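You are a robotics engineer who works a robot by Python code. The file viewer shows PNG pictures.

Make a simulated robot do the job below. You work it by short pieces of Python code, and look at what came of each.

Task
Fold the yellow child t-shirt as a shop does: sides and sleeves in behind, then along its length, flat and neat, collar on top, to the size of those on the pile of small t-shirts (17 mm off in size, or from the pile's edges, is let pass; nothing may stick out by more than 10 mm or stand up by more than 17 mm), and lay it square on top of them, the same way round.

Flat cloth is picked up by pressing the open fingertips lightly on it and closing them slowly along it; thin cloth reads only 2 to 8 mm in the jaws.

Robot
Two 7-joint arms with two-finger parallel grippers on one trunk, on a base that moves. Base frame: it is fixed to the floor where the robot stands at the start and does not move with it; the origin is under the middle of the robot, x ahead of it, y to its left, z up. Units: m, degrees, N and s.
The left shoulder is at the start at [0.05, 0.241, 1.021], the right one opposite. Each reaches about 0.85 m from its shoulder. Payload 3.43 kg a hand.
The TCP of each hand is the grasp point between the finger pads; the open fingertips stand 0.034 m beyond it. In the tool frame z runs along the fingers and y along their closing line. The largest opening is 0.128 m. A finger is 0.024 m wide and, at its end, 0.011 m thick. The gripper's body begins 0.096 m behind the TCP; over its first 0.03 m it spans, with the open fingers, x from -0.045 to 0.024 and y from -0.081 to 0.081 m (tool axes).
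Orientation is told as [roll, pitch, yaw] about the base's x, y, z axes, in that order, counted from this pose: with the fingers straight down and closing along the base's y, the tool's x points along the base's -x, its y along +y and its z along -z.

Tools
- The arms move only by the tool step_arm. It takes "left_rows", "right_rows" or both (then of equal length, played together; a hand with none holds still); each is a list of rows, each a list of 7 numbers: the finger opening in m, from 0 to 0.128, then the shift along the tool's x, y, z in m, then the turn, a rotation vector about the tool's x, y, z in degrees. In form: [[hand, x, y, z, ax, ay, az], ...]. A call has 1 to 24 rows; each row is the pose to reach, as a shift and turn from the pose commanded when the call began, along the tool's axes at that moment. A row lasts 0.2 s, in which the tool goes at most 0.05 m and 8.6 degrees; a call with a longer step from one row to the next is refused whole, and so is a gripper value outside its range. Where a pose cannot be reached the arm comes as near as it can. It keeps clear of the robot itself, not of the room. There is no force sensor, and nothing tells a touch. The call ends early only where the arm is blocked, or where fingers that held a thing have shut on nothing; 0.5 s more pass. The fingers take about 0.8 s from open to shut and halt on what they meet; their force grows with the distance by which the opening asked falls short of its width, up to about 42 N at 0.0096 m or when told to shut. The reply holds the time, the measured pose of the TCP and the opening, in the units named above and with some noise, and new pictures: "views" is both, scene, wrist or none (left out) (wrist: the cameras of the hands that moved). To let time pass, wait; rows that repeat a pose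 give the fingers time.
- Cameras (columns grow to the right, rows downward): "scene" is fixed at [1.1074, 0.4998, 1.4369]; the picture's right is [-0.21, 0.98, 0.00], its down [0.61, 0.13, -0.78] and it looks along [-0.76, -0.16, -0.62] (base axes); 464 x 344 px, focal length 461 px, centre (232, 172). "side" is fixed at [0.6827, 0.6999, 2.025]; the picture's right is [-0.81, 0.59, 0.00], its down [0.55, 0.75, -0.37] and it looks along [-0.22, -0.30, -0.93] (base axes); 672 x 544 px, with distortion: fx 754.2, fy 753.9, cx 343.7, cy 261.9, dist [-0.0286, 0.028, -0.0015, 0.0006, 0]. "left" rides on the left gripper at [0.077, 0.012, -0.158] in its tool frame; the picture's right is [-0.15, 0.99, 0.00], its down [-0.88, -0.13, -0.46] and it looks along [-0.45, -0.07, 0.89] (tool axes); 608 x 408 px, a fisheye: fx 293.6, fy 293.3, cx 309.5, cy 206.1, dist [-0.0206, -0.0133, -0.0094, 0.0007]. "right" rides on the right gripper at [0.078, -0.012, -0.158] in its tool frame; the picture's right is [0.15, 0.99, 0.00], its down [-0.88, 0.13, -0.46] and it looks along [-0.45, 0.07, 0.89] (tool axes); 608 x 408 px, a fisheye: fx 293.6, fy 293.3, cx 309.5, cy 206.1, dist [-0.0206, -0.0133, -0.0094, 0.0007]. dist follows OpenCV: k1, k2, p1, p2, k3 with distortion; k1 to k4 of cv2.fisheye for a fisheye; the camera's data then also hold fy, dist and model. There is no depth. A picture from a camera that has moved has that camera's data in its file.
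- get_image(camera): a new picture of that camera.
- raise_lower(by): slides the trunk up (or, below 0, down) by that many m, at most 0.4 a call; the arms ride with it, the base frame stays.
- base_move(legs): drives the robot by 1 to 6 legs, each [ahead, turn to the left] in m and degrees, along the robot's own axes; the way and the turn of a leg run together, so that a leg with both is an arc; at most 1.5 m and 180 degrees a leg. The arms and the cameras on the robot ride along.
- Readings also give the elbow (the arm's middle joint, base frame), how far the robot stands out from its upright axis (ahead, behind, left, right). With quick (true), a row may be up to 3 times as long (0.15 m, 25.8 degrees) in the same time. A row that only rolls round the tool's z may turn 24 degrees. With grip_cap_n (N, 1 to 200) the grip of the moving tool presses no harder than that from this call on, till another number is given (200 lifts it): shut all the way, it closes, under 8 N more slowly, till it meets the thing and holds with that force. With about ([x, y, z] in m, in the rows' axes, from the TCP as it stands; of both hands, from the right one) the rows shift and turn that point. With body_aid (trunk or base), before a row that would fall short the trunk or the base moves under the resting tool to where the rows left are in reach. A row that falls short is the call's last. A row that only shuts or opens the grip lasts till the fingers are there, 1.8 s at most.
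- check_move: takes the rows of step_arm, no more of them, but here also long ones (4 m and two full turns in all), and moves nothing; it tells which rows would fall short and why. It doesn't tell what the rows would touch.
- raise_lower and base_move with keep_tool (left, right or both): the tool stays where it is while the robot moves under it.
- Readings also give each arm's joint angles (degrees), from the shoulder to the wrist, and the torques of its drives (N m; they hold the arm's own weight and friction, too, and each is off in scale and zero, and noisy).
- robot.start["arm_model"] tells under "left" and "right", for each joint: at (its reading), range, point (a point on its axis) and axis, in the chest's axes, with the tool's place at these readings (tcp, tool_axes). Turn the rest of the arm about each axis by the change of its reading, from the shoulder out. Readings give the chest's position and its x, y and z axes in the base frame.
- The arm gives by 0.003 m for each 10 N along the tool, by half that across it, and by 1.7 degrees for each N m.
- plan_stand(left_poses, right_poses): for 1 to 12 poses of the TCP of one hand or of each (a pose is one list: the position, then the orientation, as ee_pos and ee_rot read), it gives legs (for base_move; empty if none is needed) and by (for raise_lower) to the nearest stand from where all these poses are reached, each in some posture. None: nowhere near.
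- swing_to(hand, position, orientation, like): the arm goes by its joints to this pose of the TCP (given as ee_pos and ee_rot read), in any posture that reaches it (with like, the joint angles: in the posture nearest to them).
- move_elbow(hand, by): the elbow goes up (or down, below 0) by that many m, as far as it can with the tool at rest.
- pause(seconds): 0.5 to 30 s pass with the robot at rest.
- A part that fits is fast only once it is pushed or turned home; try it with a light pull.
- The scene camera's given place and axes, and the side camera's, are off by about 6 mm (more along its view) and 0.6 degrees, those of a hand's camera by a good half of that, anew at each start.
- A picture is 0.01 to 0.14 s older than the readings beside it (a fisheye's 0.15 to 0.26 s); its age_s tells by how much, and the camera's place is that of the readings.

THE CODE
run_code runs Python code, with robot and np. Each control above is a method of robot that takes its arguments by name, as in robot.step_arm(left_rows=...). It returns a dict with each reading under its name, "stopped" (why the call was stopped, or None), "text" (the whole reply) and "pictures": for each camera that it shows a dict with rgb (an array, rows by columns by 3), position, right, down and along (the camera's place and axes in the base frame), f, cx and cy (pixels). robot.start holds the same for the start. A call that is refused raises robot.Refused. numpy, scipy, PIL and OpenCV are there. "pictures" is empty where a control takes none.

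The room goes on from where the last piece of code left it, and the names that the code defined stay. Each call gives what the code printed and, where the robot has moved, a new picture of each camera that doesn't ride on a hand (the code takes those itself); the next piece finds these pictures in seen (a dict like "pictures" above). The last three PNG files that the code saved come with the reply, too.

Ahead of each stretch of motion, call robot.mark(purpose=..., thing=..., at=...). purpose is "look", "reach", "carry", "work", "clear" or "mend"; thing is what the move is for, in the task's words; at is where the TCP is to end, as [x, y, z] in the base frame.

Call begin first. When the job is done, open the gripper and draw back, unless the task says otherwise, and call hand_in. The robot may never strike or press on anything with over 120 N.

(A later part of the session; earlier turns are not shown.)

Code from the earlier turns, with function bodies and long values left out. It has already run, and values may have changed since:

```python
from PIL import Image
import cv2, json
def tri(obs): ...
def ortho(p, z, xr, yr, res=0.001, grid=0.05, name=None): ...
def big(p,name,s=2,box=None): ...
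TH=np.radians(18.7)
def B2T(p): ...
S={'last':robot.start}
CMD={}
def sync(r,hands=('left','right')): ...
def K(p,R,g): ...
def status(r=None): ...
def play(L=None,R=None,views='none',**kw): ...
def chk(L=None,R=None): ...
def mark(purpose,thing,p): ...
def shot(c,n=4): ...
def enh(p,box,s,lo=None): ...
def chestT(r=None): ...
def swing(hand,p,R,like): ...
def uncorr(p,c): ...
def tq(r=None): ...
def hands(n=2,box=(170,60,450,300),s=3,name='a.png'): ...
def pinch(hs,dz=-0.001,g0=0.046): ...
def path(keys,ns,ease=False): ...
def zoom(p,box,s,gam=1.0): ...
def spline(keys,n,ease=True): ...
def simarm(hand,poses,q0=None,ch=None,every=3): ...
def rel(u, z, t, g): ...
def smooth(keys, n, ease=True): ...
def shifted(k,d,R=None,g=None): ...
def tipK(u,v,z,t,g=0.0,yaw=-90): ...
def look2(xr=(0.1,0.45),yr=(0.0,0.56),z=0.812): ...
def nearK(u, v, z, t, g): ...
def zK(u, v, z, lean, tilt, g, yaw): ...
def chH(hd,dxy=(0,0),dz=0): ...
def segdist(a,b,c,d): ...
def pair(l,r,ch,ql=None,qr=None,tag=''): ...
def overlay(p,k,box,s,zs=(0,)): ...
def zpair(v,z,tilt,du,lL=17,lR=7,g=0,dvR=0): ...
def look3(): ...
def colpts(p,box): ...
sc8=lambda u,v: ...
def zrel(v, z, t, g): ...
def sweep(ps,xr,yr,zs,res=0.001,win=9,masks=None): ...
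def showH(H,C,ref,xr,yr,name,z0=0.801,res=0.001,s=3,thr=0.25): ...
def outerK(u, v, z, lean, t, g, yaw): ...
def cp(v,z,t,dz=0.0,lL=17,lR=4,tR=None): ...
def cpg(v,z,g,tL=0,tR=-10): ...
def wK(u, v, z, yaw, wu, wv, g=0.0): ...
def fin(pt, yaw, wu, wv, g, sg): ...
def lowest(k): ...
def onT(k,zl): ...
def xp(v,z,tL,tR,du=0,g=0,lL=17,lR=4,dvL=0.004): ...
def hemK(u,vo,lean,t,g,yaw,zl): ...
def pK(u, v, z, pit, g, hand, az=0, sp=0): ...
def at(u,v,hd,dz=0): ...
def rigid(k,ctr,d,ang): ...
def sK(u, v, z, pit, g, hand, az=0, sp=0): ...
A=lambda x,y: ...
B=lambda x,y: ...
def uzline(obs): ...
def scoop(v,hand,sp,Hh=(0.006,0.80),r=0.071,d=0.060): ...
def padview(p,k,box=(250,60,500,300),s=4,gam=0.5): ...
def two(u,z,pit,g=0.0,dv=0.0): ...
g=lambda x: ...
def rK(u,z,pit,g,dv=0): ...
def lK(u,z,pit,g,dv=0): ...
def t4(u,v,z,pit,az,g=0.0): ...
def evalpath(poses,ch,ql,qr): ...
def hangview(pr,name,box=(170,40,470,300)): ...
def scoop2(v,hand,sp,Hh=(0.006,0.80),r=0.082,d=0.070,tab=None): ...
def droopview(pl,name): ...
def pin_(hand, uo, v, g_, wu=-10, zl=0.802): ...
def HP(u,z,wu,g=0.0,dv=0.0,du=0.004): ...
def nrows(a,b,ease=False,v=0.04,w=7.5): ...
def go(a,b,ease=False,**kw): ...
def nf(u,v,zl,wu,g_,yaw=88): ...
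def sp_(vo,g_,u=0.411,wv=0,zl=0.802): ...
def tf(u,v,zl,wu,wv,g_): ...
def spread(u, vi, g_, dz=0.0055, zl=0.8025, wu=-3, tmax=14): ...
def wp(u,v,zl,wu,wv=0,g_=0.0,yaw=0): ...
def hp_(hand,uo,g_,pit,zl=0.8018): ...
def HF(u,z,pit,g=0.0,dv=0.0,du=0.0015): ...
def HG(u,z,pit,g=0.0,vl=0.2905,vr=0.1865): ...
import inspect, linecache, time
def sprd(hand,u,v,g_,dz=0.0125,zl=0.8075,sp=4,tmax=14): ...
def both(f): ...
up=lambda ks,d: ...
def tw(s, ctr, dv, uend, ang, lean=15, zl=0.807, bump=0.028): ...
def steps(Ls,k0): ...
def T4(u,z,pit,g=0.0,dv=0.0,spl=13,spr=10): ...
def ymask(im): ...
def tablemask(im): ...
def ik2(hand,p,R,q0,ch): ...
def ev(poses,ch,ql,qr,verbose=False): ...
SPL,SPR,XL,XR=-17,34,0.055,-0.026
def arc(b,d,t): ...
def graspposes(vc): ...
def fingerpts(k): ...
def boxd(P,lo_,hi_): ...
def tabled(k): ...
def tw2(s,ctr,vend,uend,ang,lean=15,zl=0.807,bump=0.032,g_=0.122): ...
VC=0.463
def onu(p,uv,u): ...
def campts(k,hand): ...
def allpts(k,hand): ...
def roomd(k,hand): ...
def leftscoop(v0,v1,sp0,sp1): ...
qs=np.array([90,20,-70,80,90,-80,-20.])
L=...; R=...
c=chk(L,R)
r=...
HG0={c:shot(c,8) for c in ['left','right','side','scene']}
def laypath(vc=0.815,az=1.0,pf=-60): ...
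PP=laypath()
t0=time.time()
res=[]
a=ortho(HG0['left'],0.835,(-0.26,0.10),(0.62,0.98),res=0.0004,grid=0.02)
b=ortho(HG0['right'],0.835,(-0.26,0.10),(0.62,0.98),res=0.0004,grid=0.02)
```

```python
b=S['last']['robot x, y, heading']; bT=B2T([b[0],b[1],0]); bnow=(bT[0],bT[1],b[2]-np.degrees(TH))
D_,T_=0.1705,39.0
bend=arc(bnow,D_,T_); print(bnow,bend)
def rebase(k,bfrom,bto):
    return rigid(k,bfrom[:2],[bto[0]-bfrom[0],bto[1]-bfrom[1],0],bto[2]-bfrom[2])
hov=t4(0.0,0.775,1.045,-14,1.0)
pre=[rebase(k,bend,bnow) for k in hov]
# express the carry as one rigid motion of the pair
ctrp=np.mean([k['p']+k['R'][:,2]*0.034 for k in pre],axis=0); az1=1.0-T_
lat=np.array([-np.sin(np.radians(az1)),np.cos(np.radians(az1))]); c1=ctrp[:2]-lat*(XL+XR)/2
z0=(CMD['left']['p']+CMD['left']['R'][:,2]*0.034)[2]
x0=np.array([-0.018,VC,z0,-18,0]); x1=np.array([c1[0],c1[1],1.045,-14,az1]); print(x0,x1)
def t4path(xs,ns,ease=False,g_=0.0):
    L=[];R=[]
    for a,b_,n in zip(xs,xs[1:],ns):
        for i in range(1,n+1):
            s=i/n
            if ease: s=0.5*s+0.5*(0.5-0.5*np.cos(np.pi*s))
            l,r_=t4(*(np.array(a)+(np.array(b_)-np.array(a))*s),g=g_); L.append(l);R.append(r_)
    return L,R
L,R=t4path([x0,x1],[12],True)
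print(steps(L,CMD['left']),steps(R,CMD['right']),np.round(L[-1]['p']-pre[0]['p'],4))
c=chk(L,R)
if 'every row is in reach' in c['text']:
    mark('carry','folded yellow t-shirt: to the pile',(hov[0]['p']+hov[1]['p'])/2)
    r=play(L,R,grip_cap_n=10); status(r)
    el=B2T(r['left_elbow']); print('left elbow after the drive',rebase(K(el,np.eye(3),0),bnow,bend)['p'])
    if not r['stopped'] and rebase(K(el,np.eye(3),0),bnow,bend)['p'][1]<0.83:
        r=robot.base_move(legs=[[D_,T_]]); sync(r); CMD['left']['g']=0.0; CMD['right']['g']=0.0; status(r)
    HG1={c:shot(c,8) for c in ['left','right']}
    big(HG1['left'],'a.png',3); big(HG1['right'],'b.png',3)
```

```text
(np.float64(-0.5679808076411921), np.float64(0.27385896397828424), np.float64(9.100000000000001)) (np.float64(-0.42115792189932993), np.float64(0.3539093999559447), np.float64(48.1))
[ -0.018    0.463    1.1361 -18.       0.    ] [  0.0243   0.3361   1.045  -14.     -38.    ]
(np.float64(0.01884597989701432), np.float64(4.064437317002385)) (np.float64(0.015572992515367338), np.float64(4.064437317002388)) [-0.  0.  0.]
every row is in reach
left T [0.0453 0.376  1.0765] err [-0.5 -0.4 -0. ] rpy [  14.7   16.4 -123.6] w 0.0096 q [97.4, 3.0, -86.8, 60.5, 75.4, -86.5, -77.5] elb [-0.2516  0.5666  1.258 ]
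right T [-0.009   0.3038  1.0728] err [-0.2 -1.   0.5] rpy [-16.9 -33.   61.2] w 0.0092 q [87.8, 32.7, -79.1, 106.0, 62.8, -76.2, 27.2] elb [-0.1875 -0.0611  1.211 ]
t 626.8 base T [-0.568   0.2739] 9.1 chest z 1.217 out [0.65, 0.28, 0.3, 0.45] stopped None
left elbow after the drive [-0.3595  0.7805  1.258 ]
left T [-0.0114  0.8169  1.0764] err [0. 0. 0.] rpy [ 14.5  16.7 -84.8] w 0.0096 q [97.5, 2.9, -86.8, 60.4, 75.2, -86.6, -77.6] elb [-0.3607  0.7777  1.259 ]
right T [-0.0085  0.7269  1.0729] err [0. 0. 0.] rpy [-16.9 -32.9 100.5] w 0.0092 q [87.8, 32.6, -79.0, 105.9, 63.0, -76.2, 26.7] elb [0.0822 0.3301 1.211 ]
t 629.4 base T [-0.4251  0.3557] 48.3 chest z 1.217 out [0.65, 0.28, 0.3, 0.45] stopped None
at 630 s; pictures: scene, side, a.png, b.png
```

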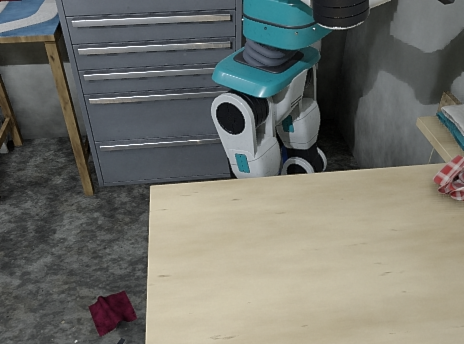

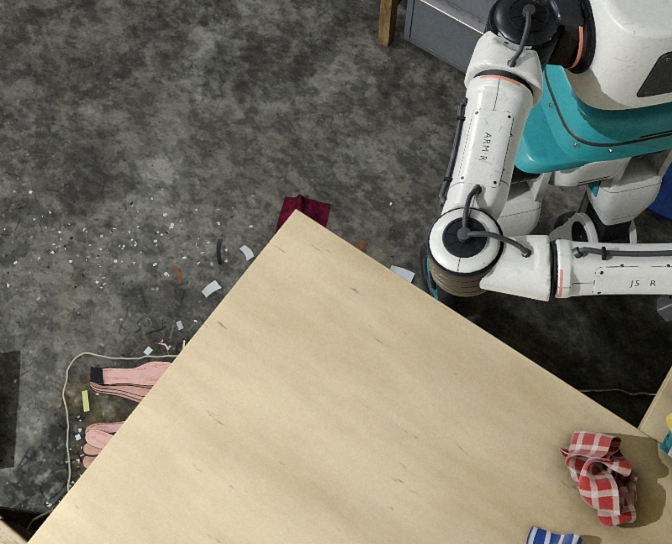

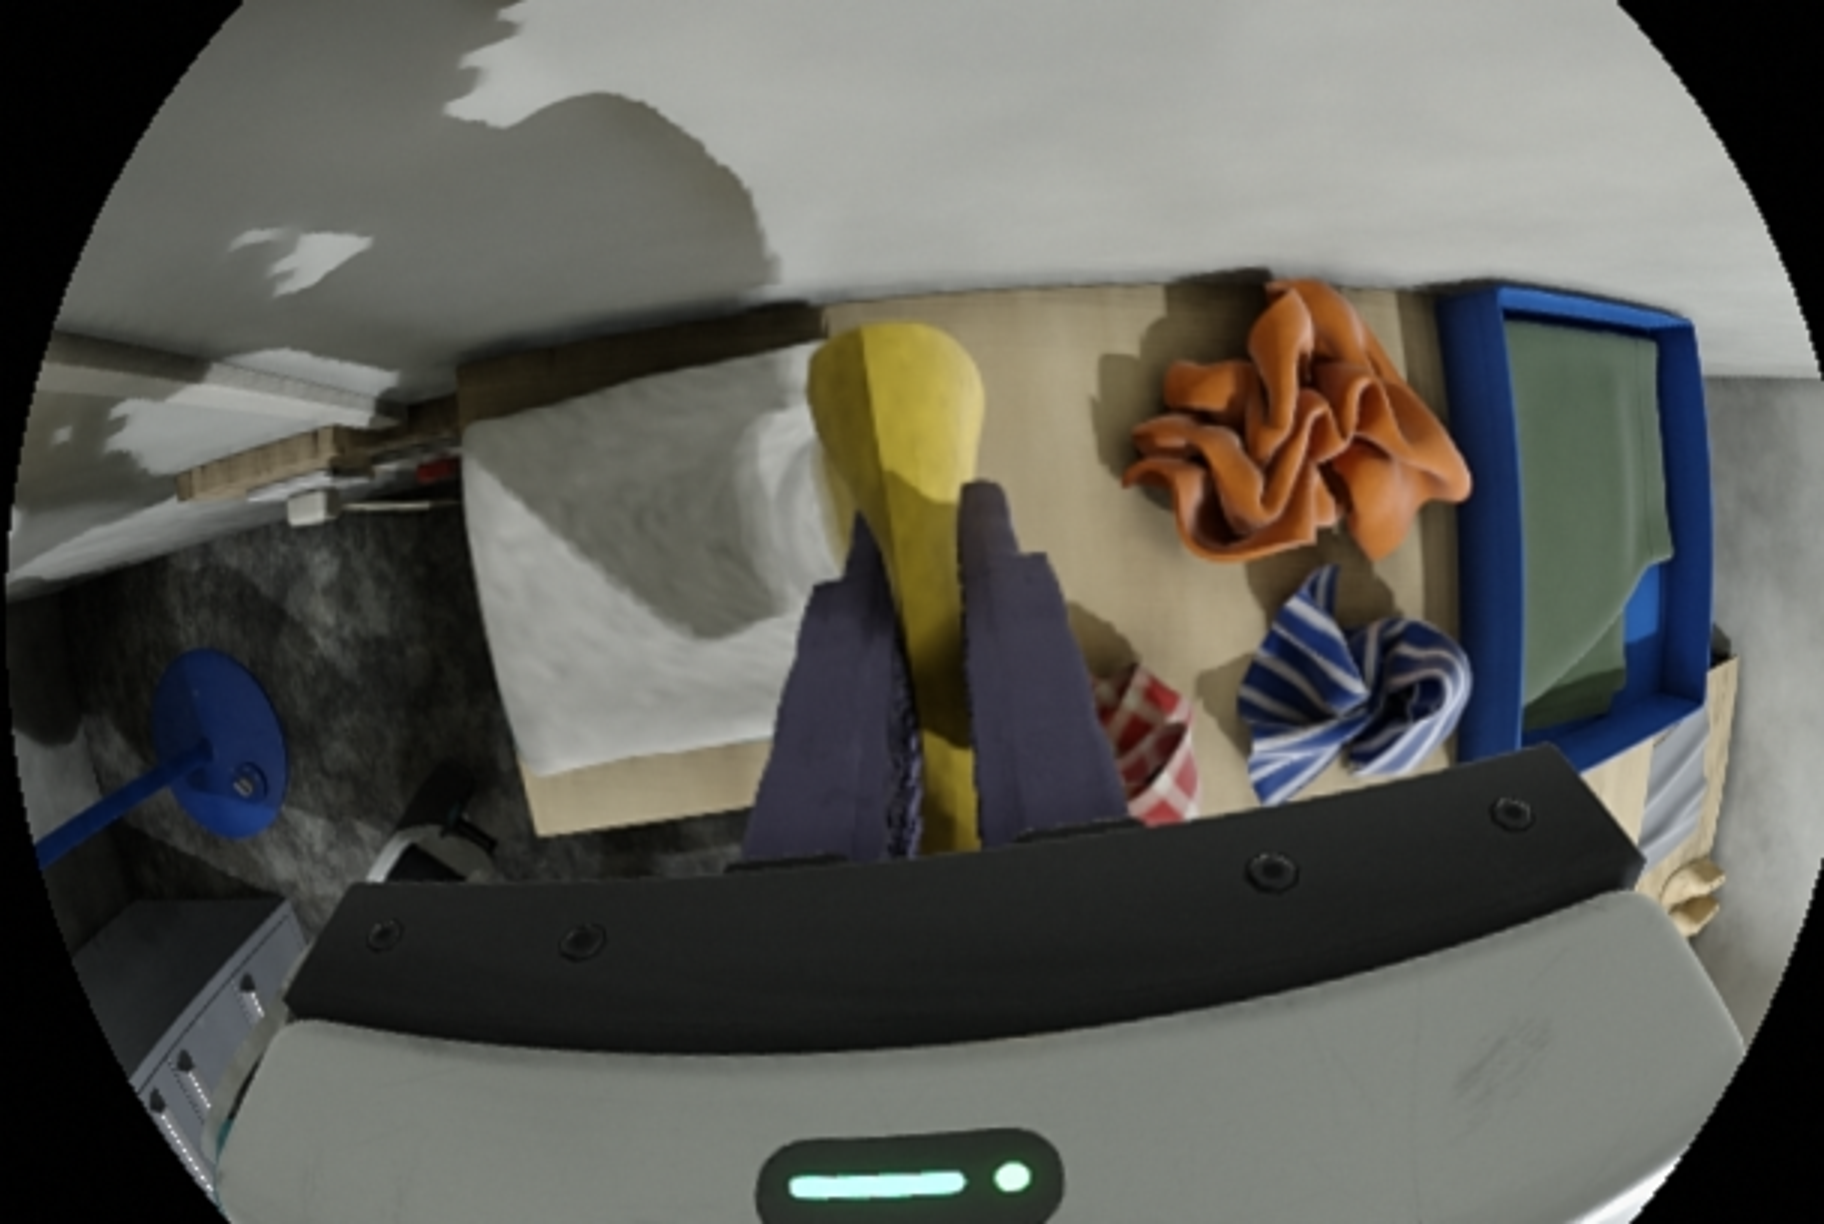

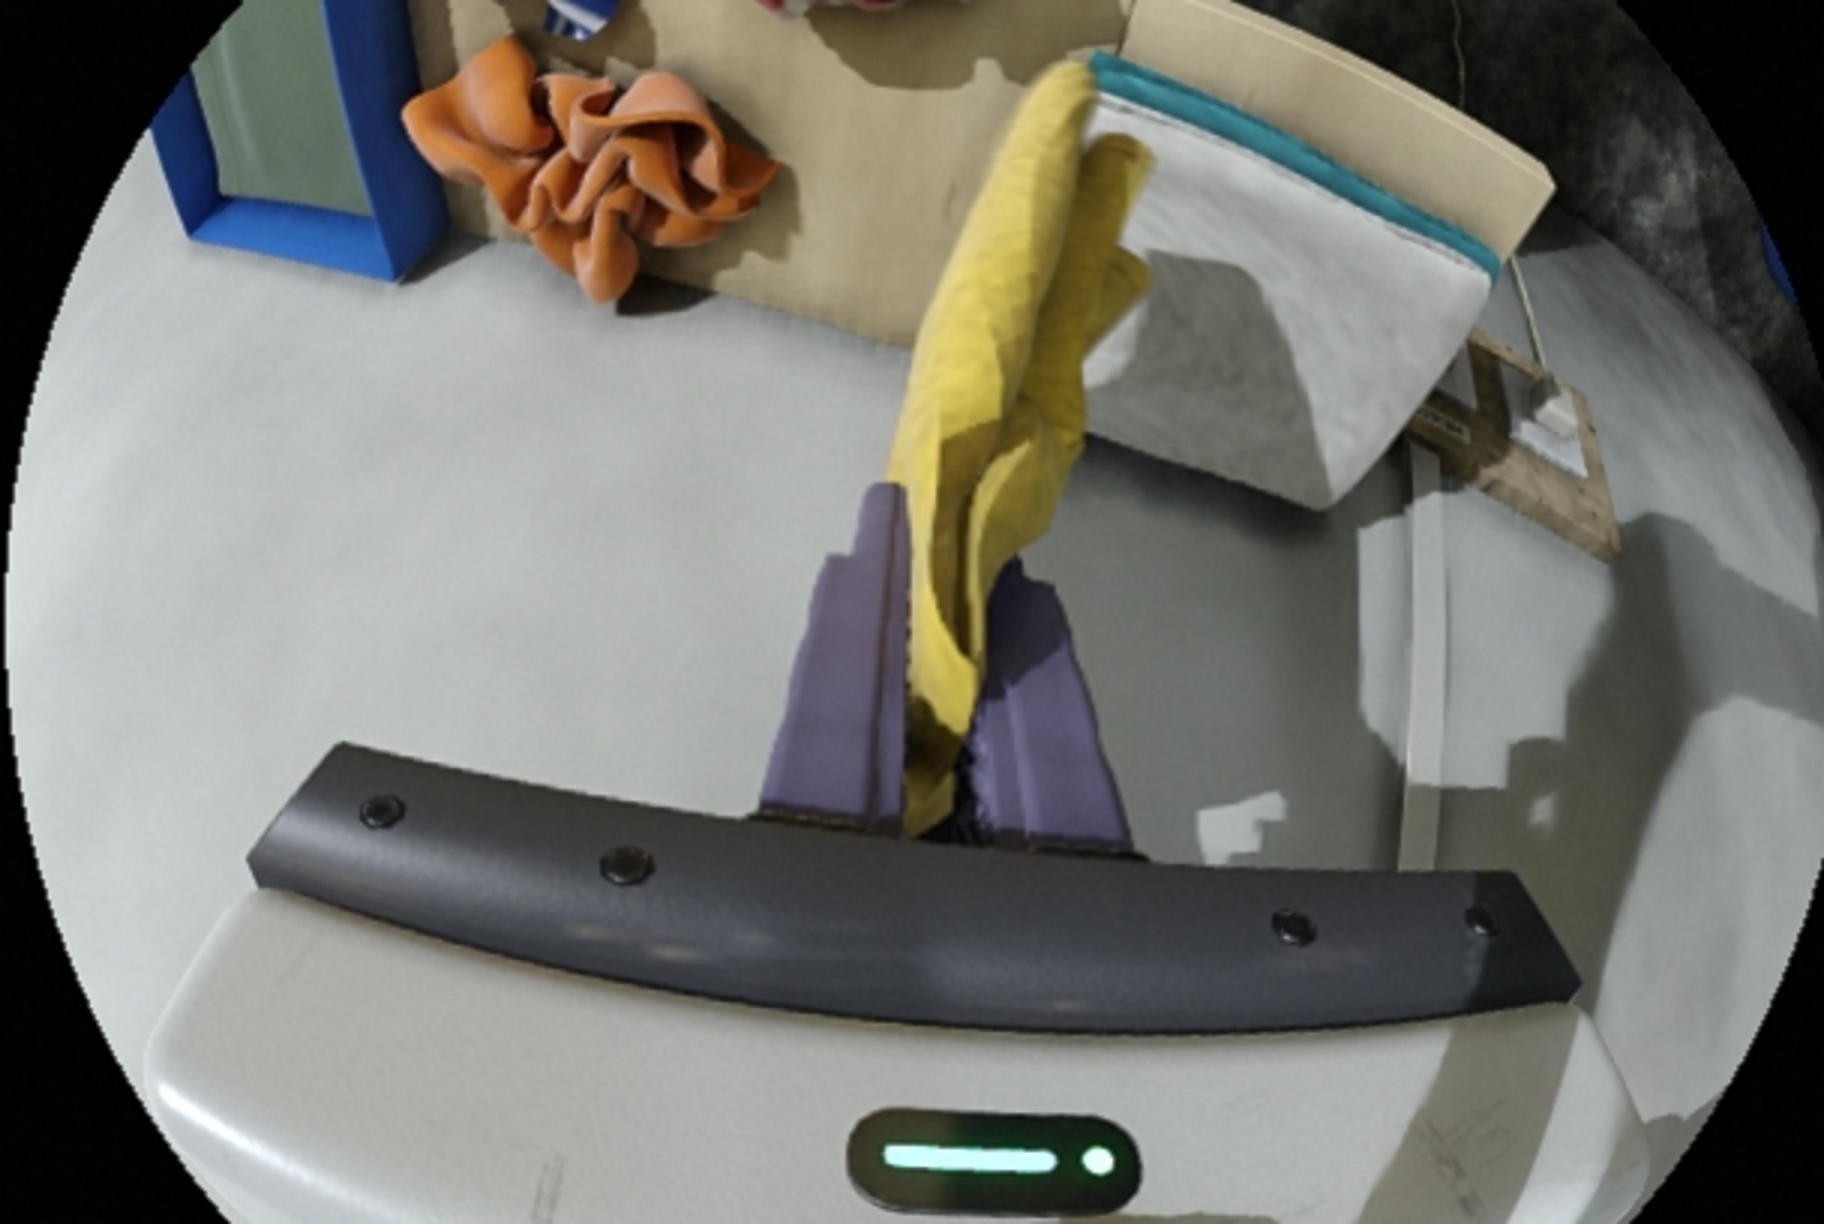

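```python
HG1={c:shot(c,10) for c in ['left','right']}
pl,pr=HG1['left'],HG1['right']; print(pl['position'],pr['position'])
xr=(-0.22,0.08); yr=(0.66,0.96)
ims=[ortho(p_,z_,xr,yr,res=0.00033,grid=0.02) for z_ in (0.835,) for p_ in (pl,pr)]
Image.fromarray(g(np.hstack(ims))).save('a.png')
ims=[ortho(p_,0.801,xr,yr,res=0.00033,grid=0.02) for p_ in (pl,pr)]
Image.fromarray(g(np.hstack(ims))).save('b.png')
from scipy.ndimage import gaussian_filter
def gsweep(ps_,xr,yr,zs,res=0.001,win=9):
    out=[]
    for z in zs:
        F=[]
        for p_ in ps_:
            im=ortho(p_,z,xr,yr,res=res,grid=0).astype(np.float32); L_=np.log(im.sum(2)+20); F.append(gaussian_filter(L_,0.9)-gaussian_filter(L_,4.0))
        a,b_=F; G=lambda x:gaussian_filter(x,win*0.5); out.append(G(a*b_)/np.sqrt(G(a*a)*G(b_*b_)+1e-10))
    out=gaussian_filter(np.array(out),(0.7,1,1)); return np.array(zs)[out.argmax(0)],out.max(0)
H,C=gsweep([pl,pr],xr,yr,np.arange(0.79,0.86,0.001),win=13); showH(H,C,pl,xr,yr,'c.png',thr=0.45,s=3)
```

```text
[-0.0454  0.8424  1.2484] [-0.0134  0.5774  1.1653]
at 631 s; pictures: a.png, b.png, c.png
```

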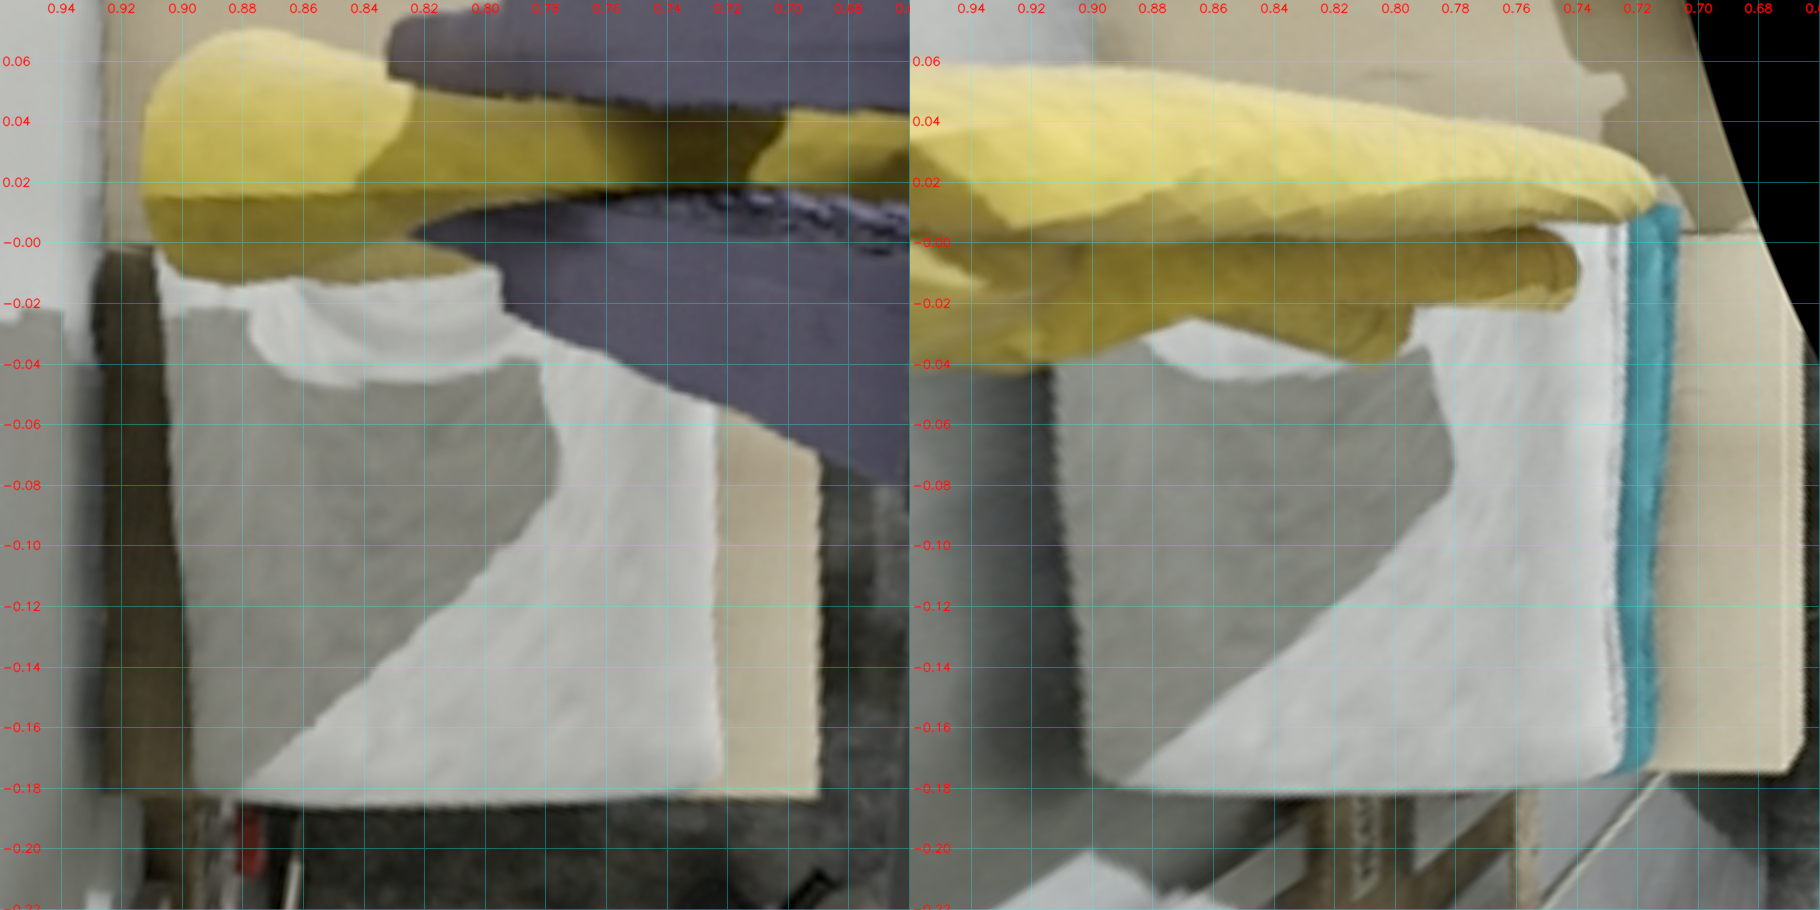

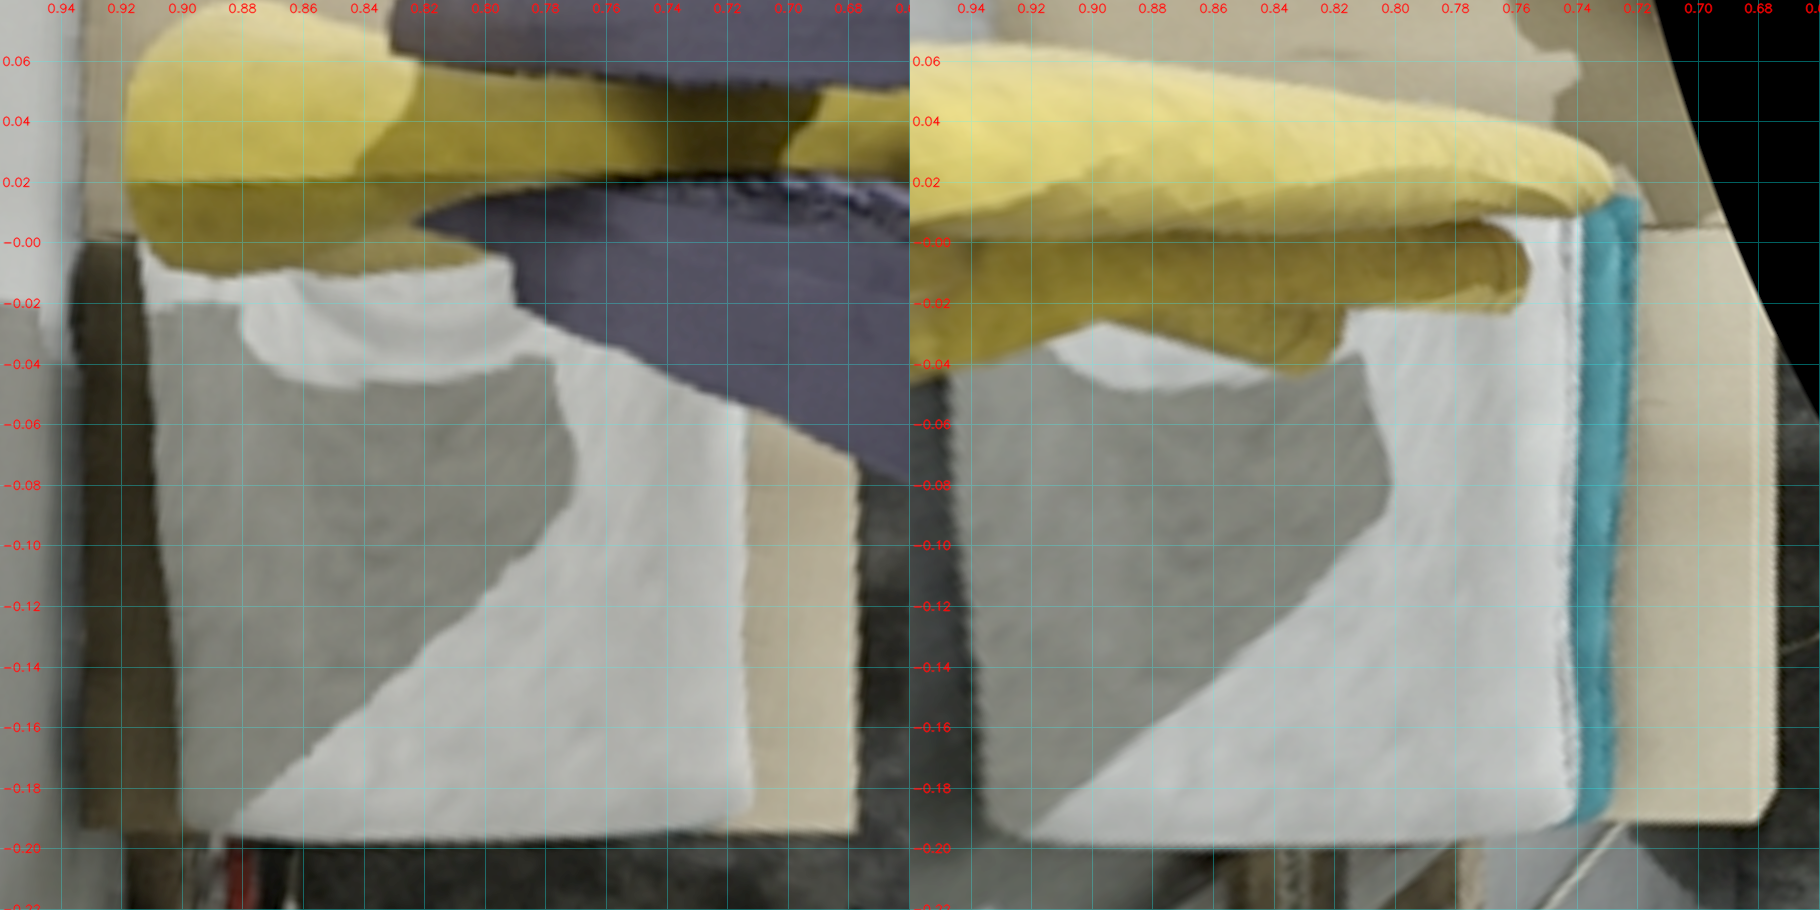

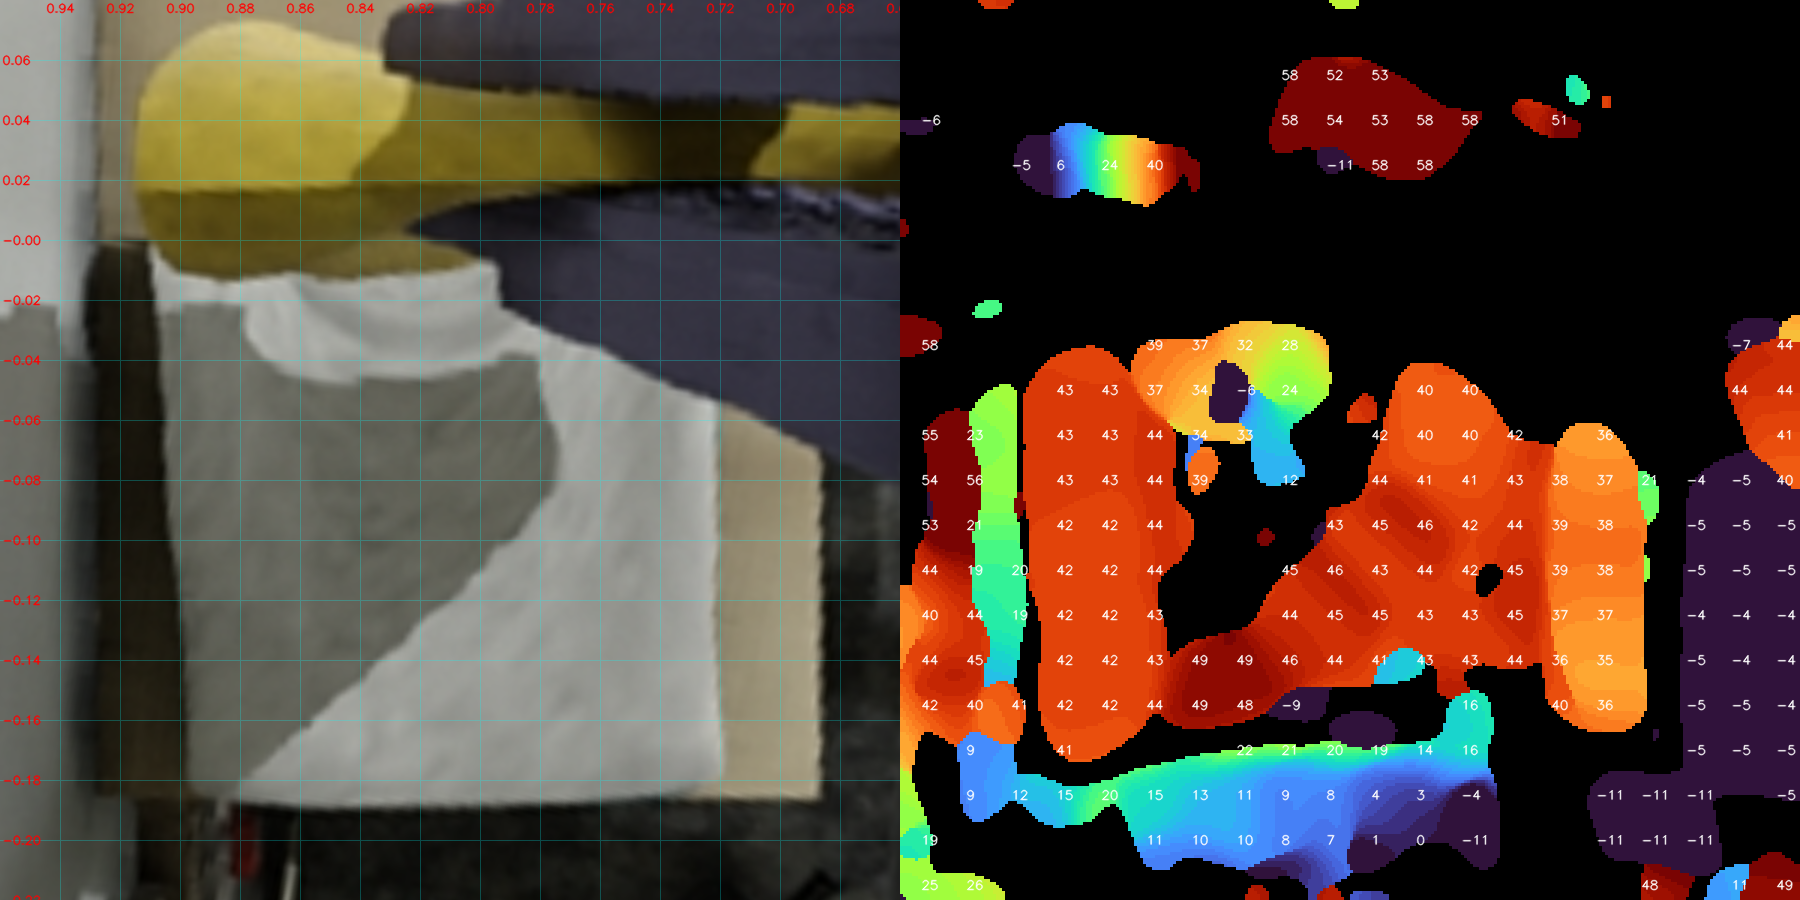

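```python
Image.fromarray(zoom(HG0['scene'],(320,0,464,110),10,0.9)).save('a.png')
a=cv2.resize(HG0['side']['rgb'][190:370,490:672],None,fx=6,fy=6,interpolation=cv2.INTER_CUBIC); Image.fromarray(a).save('b.png')
AZ=1.5
def X(u,z,pit,vc=0.8105): return np.array([u,vc+(u+0.117)*np.tan(np.radians(AZ)),z,pit,AZ])
xs=[X(0.038,0.985,-16),X(0.028,0.964,-14),X(-0.012,0.95,-14),X(-0.05,0.926,-24),X(-0.085,0.896,-42),X(-0.115,0.868,-60)]
ql=np.array(S['last']['left_joint angles']); qr=np.array(S['last']['right_joint angles'])
print(ev([t4(*x) for x in xs],chestT(),ql,qr,True))
def walld(k,hand): return 0.933-allpts(k,hand)[:,1].max()
def piled(k,hand): return boxd(allpts(k,hand),(-0.185,0.722,0.80),(0.03,0.908,0.846))
for x in xs:
    l,r_=t4(*x,g=0.0095); print(np.round(x,3),'wall',round(walld(l,'left'),3),'room',round(roomd(l,'left'),3),round(roomd(r_,'right'),3),'pile',round(piled(l,'left'),3),round(piled(r_,'right'),3))
```

```text
L [ 91.  -5. -89.  40.  73. -76. -88.] e [-0.33  0.75  1.22] R [ 83.  29. -83.  93.  57. -67.  20.] e [0.07 0.35 1.18] 0.0 0.146
L [ 90.  -4. -90.  40.  72. -76. -88.] e [-0.33  0.75  1.22] R [ 80.  28. -84.  93.  57. -65.  21.] e [0.07 0.35 1.17] 0.0 0.146
L [ 89.   7. -91.  59.  71. -77. -79.] e [-0.37  0.79  1.21] R [ 79.  26. -85.  97.  52. -67.  28.] e [0.06 0.36 1.16] 0.0 0.146
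L [ 84.  23. -91.  84.  60. -69. -66.] e [-0.45  0.84  1.19] R [ 77.  19. -91. 101.  37. -75.  38.] e [0.04 0.39 1.15] 0.0 0.146
L [ 70.  40. -89. 103.  36. -53. -51.] e [-0.55  0.85  1.13] R [  74.    6. -103.   98.   21.  -89.   45.] e [-0.    0.44  1.13] 0.0 0.146
L [ 45.  49. -76. 107.   1. -34. -34.] e [-0.63  0.82  1.07] R [  68.   -8. -114.   86.    9.  -99.   46.] e [-0.07  0.48  1.09] 0.0 0.146
(np.float64(5.868340536839897e-06), np.float64(15.086047942417693), np.float64(0.14608925903722986), np.float64(0.8497455491540031))
[  0.038   0.815   0.985 -16.      1.5  ] wall 0.014 room 0.157 0.114 pile 0.131 0.128
[  0.028   0.814   0.964 -14.      1.5  ] wall 0.014 room 0.144 0.096 pile 0.111 0.108
[ -0.012   0.813   0.95  -14.      1.5  ] wall 0.015 room 0.142 0.093 pile 0.097 0.094
[ -0.05    0.812   0.926 -24.      1.5  ] wall 0.017 room 0.115 0.098 pile 0.07 0.067
[ -0.085   0.811   0.896 -42.      1.5  ] wall 0.02 room 0.082 0.079 pile 0.037 0.034
[ -0.115   0.811   0.868 -60.      1.5  ] wall 0.022 room 0.052 0.05 pile 0.007 0.005
at 631 s; pictures: a.png, b.png
```

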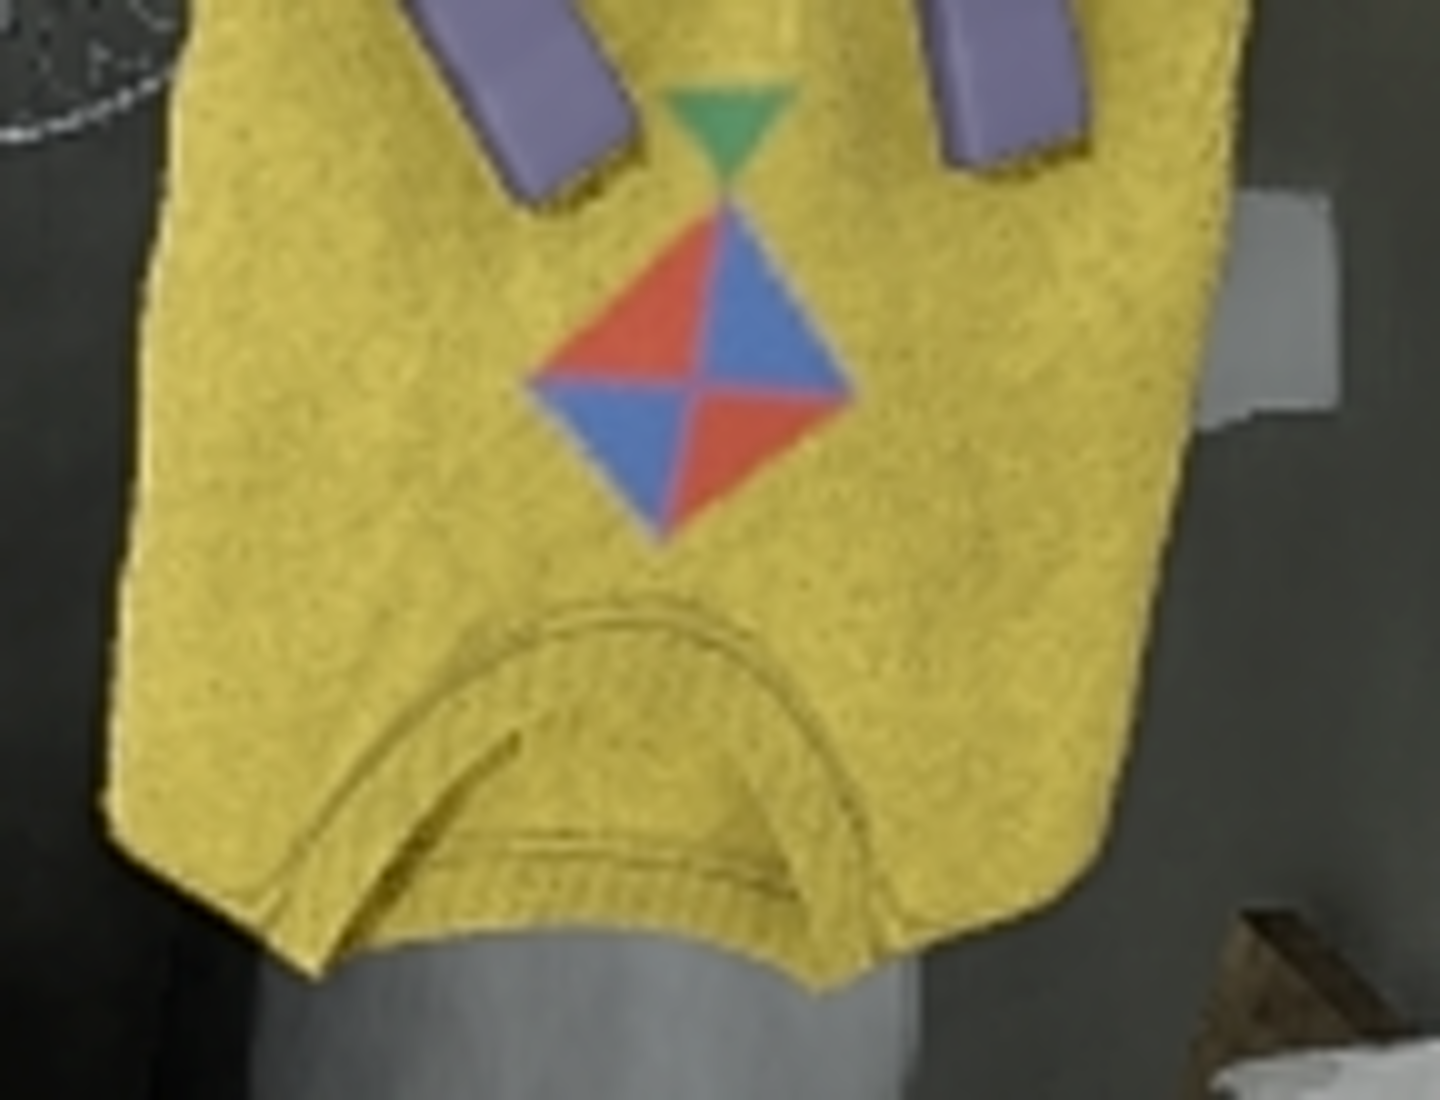

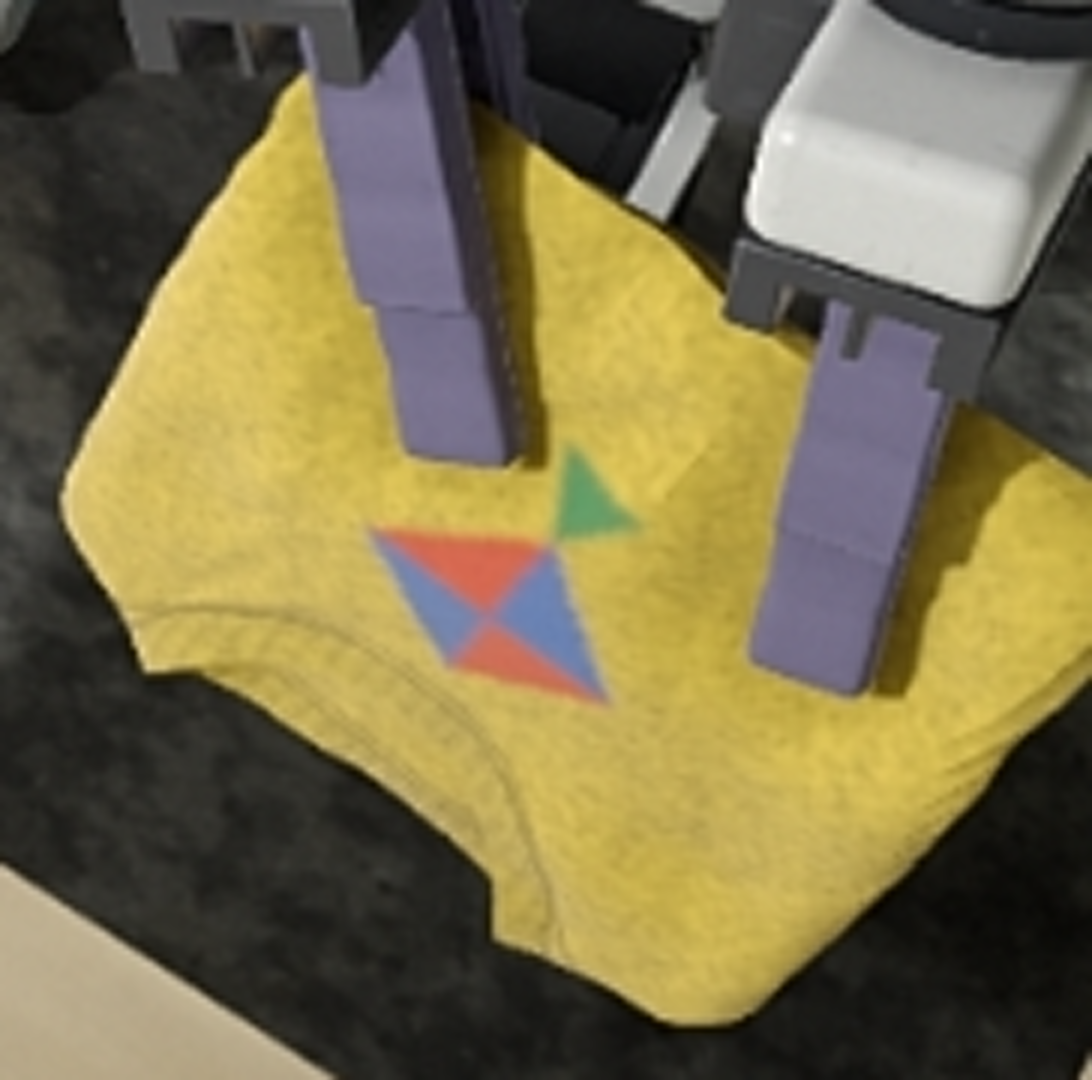

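```python
sc=lambda x,y:np.array([320+x/10-0.5,y/10-0.5]); sd=lambda x,y:np.array([490+x/6-0.5,190+y/6-0.5])
for nm,a,b_ in [('R collar tip',(320,980),(145,672)),('L collar tip',(820,993),(492,938)),('R shoulder',(105,820),(62,505)),('L shoulder',(1095,860),(735,1018)),('kite centre',(697,385),(490,617)),('kite bottom',(660,545),(447,665)),('kite top',(728,193),(555,545)),('R fingertip',(590,172),(458,461)),('L fingertip',(1025,160),(803,675))]:
    X_,e=tri([(HG0['scene'],sc(*a)),(HG0['side'],sd(*b_))]); print(nm,np.round(X_,4),e)
l,r_=t4(-0.018,VC,1.1361,-18,0,0.0095)
for k in (l,r_): print(k['p']+k['R'][:,2]*0.034+np.array([np.cos(np.radians(18)),0,np.sin(np.radians(18))])*0.015)
```

```text
R collar tip [0.0088 0.4074 0.9904] [array([-0.,  0.]), array([0. , 0.1])]
L collar tip [0.0159 0.5079 0.9847] [array([0.4, 0.2]), array([-0.2, -0.5])]
R shoulder [-0.0058  0.3676  1.0185] [array([1.3, 0.5]), array([-0.9, -1.7])]
L shoulder [0.0094 0.561  1.0071] [array([0.4, 0.1]), array([-0.2, -0.4])]
kite centre [0.0022 0.4617 1.1052] [array([0.3, 0.1]), array([-0.2, -0.3])]
kite bottom [0.0032 0.4609 1.0748] [array([0.4, 0.2]), array([-0.2, -0.4])]
kite top [-0.0044  0.463   1.1379] [array([0.4, 0.2]), array([-0.3, -0.5])]
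R fingertip [-0.007   0.4374  1.1419] [array([0.2, 0.1]), array([-0.2, -0.3])]
L fingertip [-0.0073  0.5186  1.1405] [array([0.3, 0.1]), array([-0.2, -0.4])]
[-0.0037  0.518   1.1407]
[-0.0037  0.437   1.1407]
at 631 s; pictures: none, as the robot has not moved
```

```python
def curx():
    l,r_=CMD['left'],CMD['right']; tl=l['p']+l['R'][:,2]*0.034; tr=r_['p']+r_['R'][:,2]*0.034
    d=tl-tr; az=np.degrees(np.arctan2(-d[0],d[1])); c_=tr+d*(-XR)/(XL-XR); return c_,az,np.linalg.norm(d)
print(curx())
c_,az_,_=curx()
x0=np.array([c_[0],c_[1],c_[2],-14,1.2])
L,R=t4path([x0,xs[0],xs[1],xs[2]],[7,2,4])
print(steps(L,CMD['left']),steps(R,CMD['right']))
c=chk(L,R)
if 'every row is in reach' in c['text']:
    mark('carry','folded yellow t-shirt: lay it on the pile',(t4(*xs[-1])[0]['p']+t4(*xs[-1])[1]['p'])/2)
    r=play(L,R,grip_cap_n=10); status(r)
    pl=shot('left');pr=shot('right'); big(pl,'a.png',3); big(pr,'b.png',3)
```

```text
(array([-0.0026,  0.7721,  1.0454]), np.float64(1.260194050996234), np.float64(0.08101994390732124))
(np.float64(0.011968347138315603), np.float64(1.0)) (np.float64(0.01218332691321798), np.float64(1.0000000000000004))
every row is in reach
left T [-0.0216  0.8577  0.9821] err [-0.5 -0.4  0.6] rpy [ 14.5  16.6 -84.5] w 0.0096 q [88.8, 6.7, -91.0, 59.7, 70.5, -77.1, -79.2] elb [-0.3745  0.7929  1.21  ]
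right T [-0.0182  0.7675  0.9772] err [-0.5 -0.5 -0.1] rpy [-16.9 -32.9 101. ] w 0.0092 q [78.5, 25.7, -84.4, 97.0, 51.8, -67.6, 27.9] elb [0.0643 0.3615 1.161 ]
t 634.3 base T [-0.4249  0.3558] 48.3 chest z 1.2164 out [0.68, 0.28, 0.32, 0.42] stopped None
at 635 s; pictures: scene, side, a.png, b.png
```

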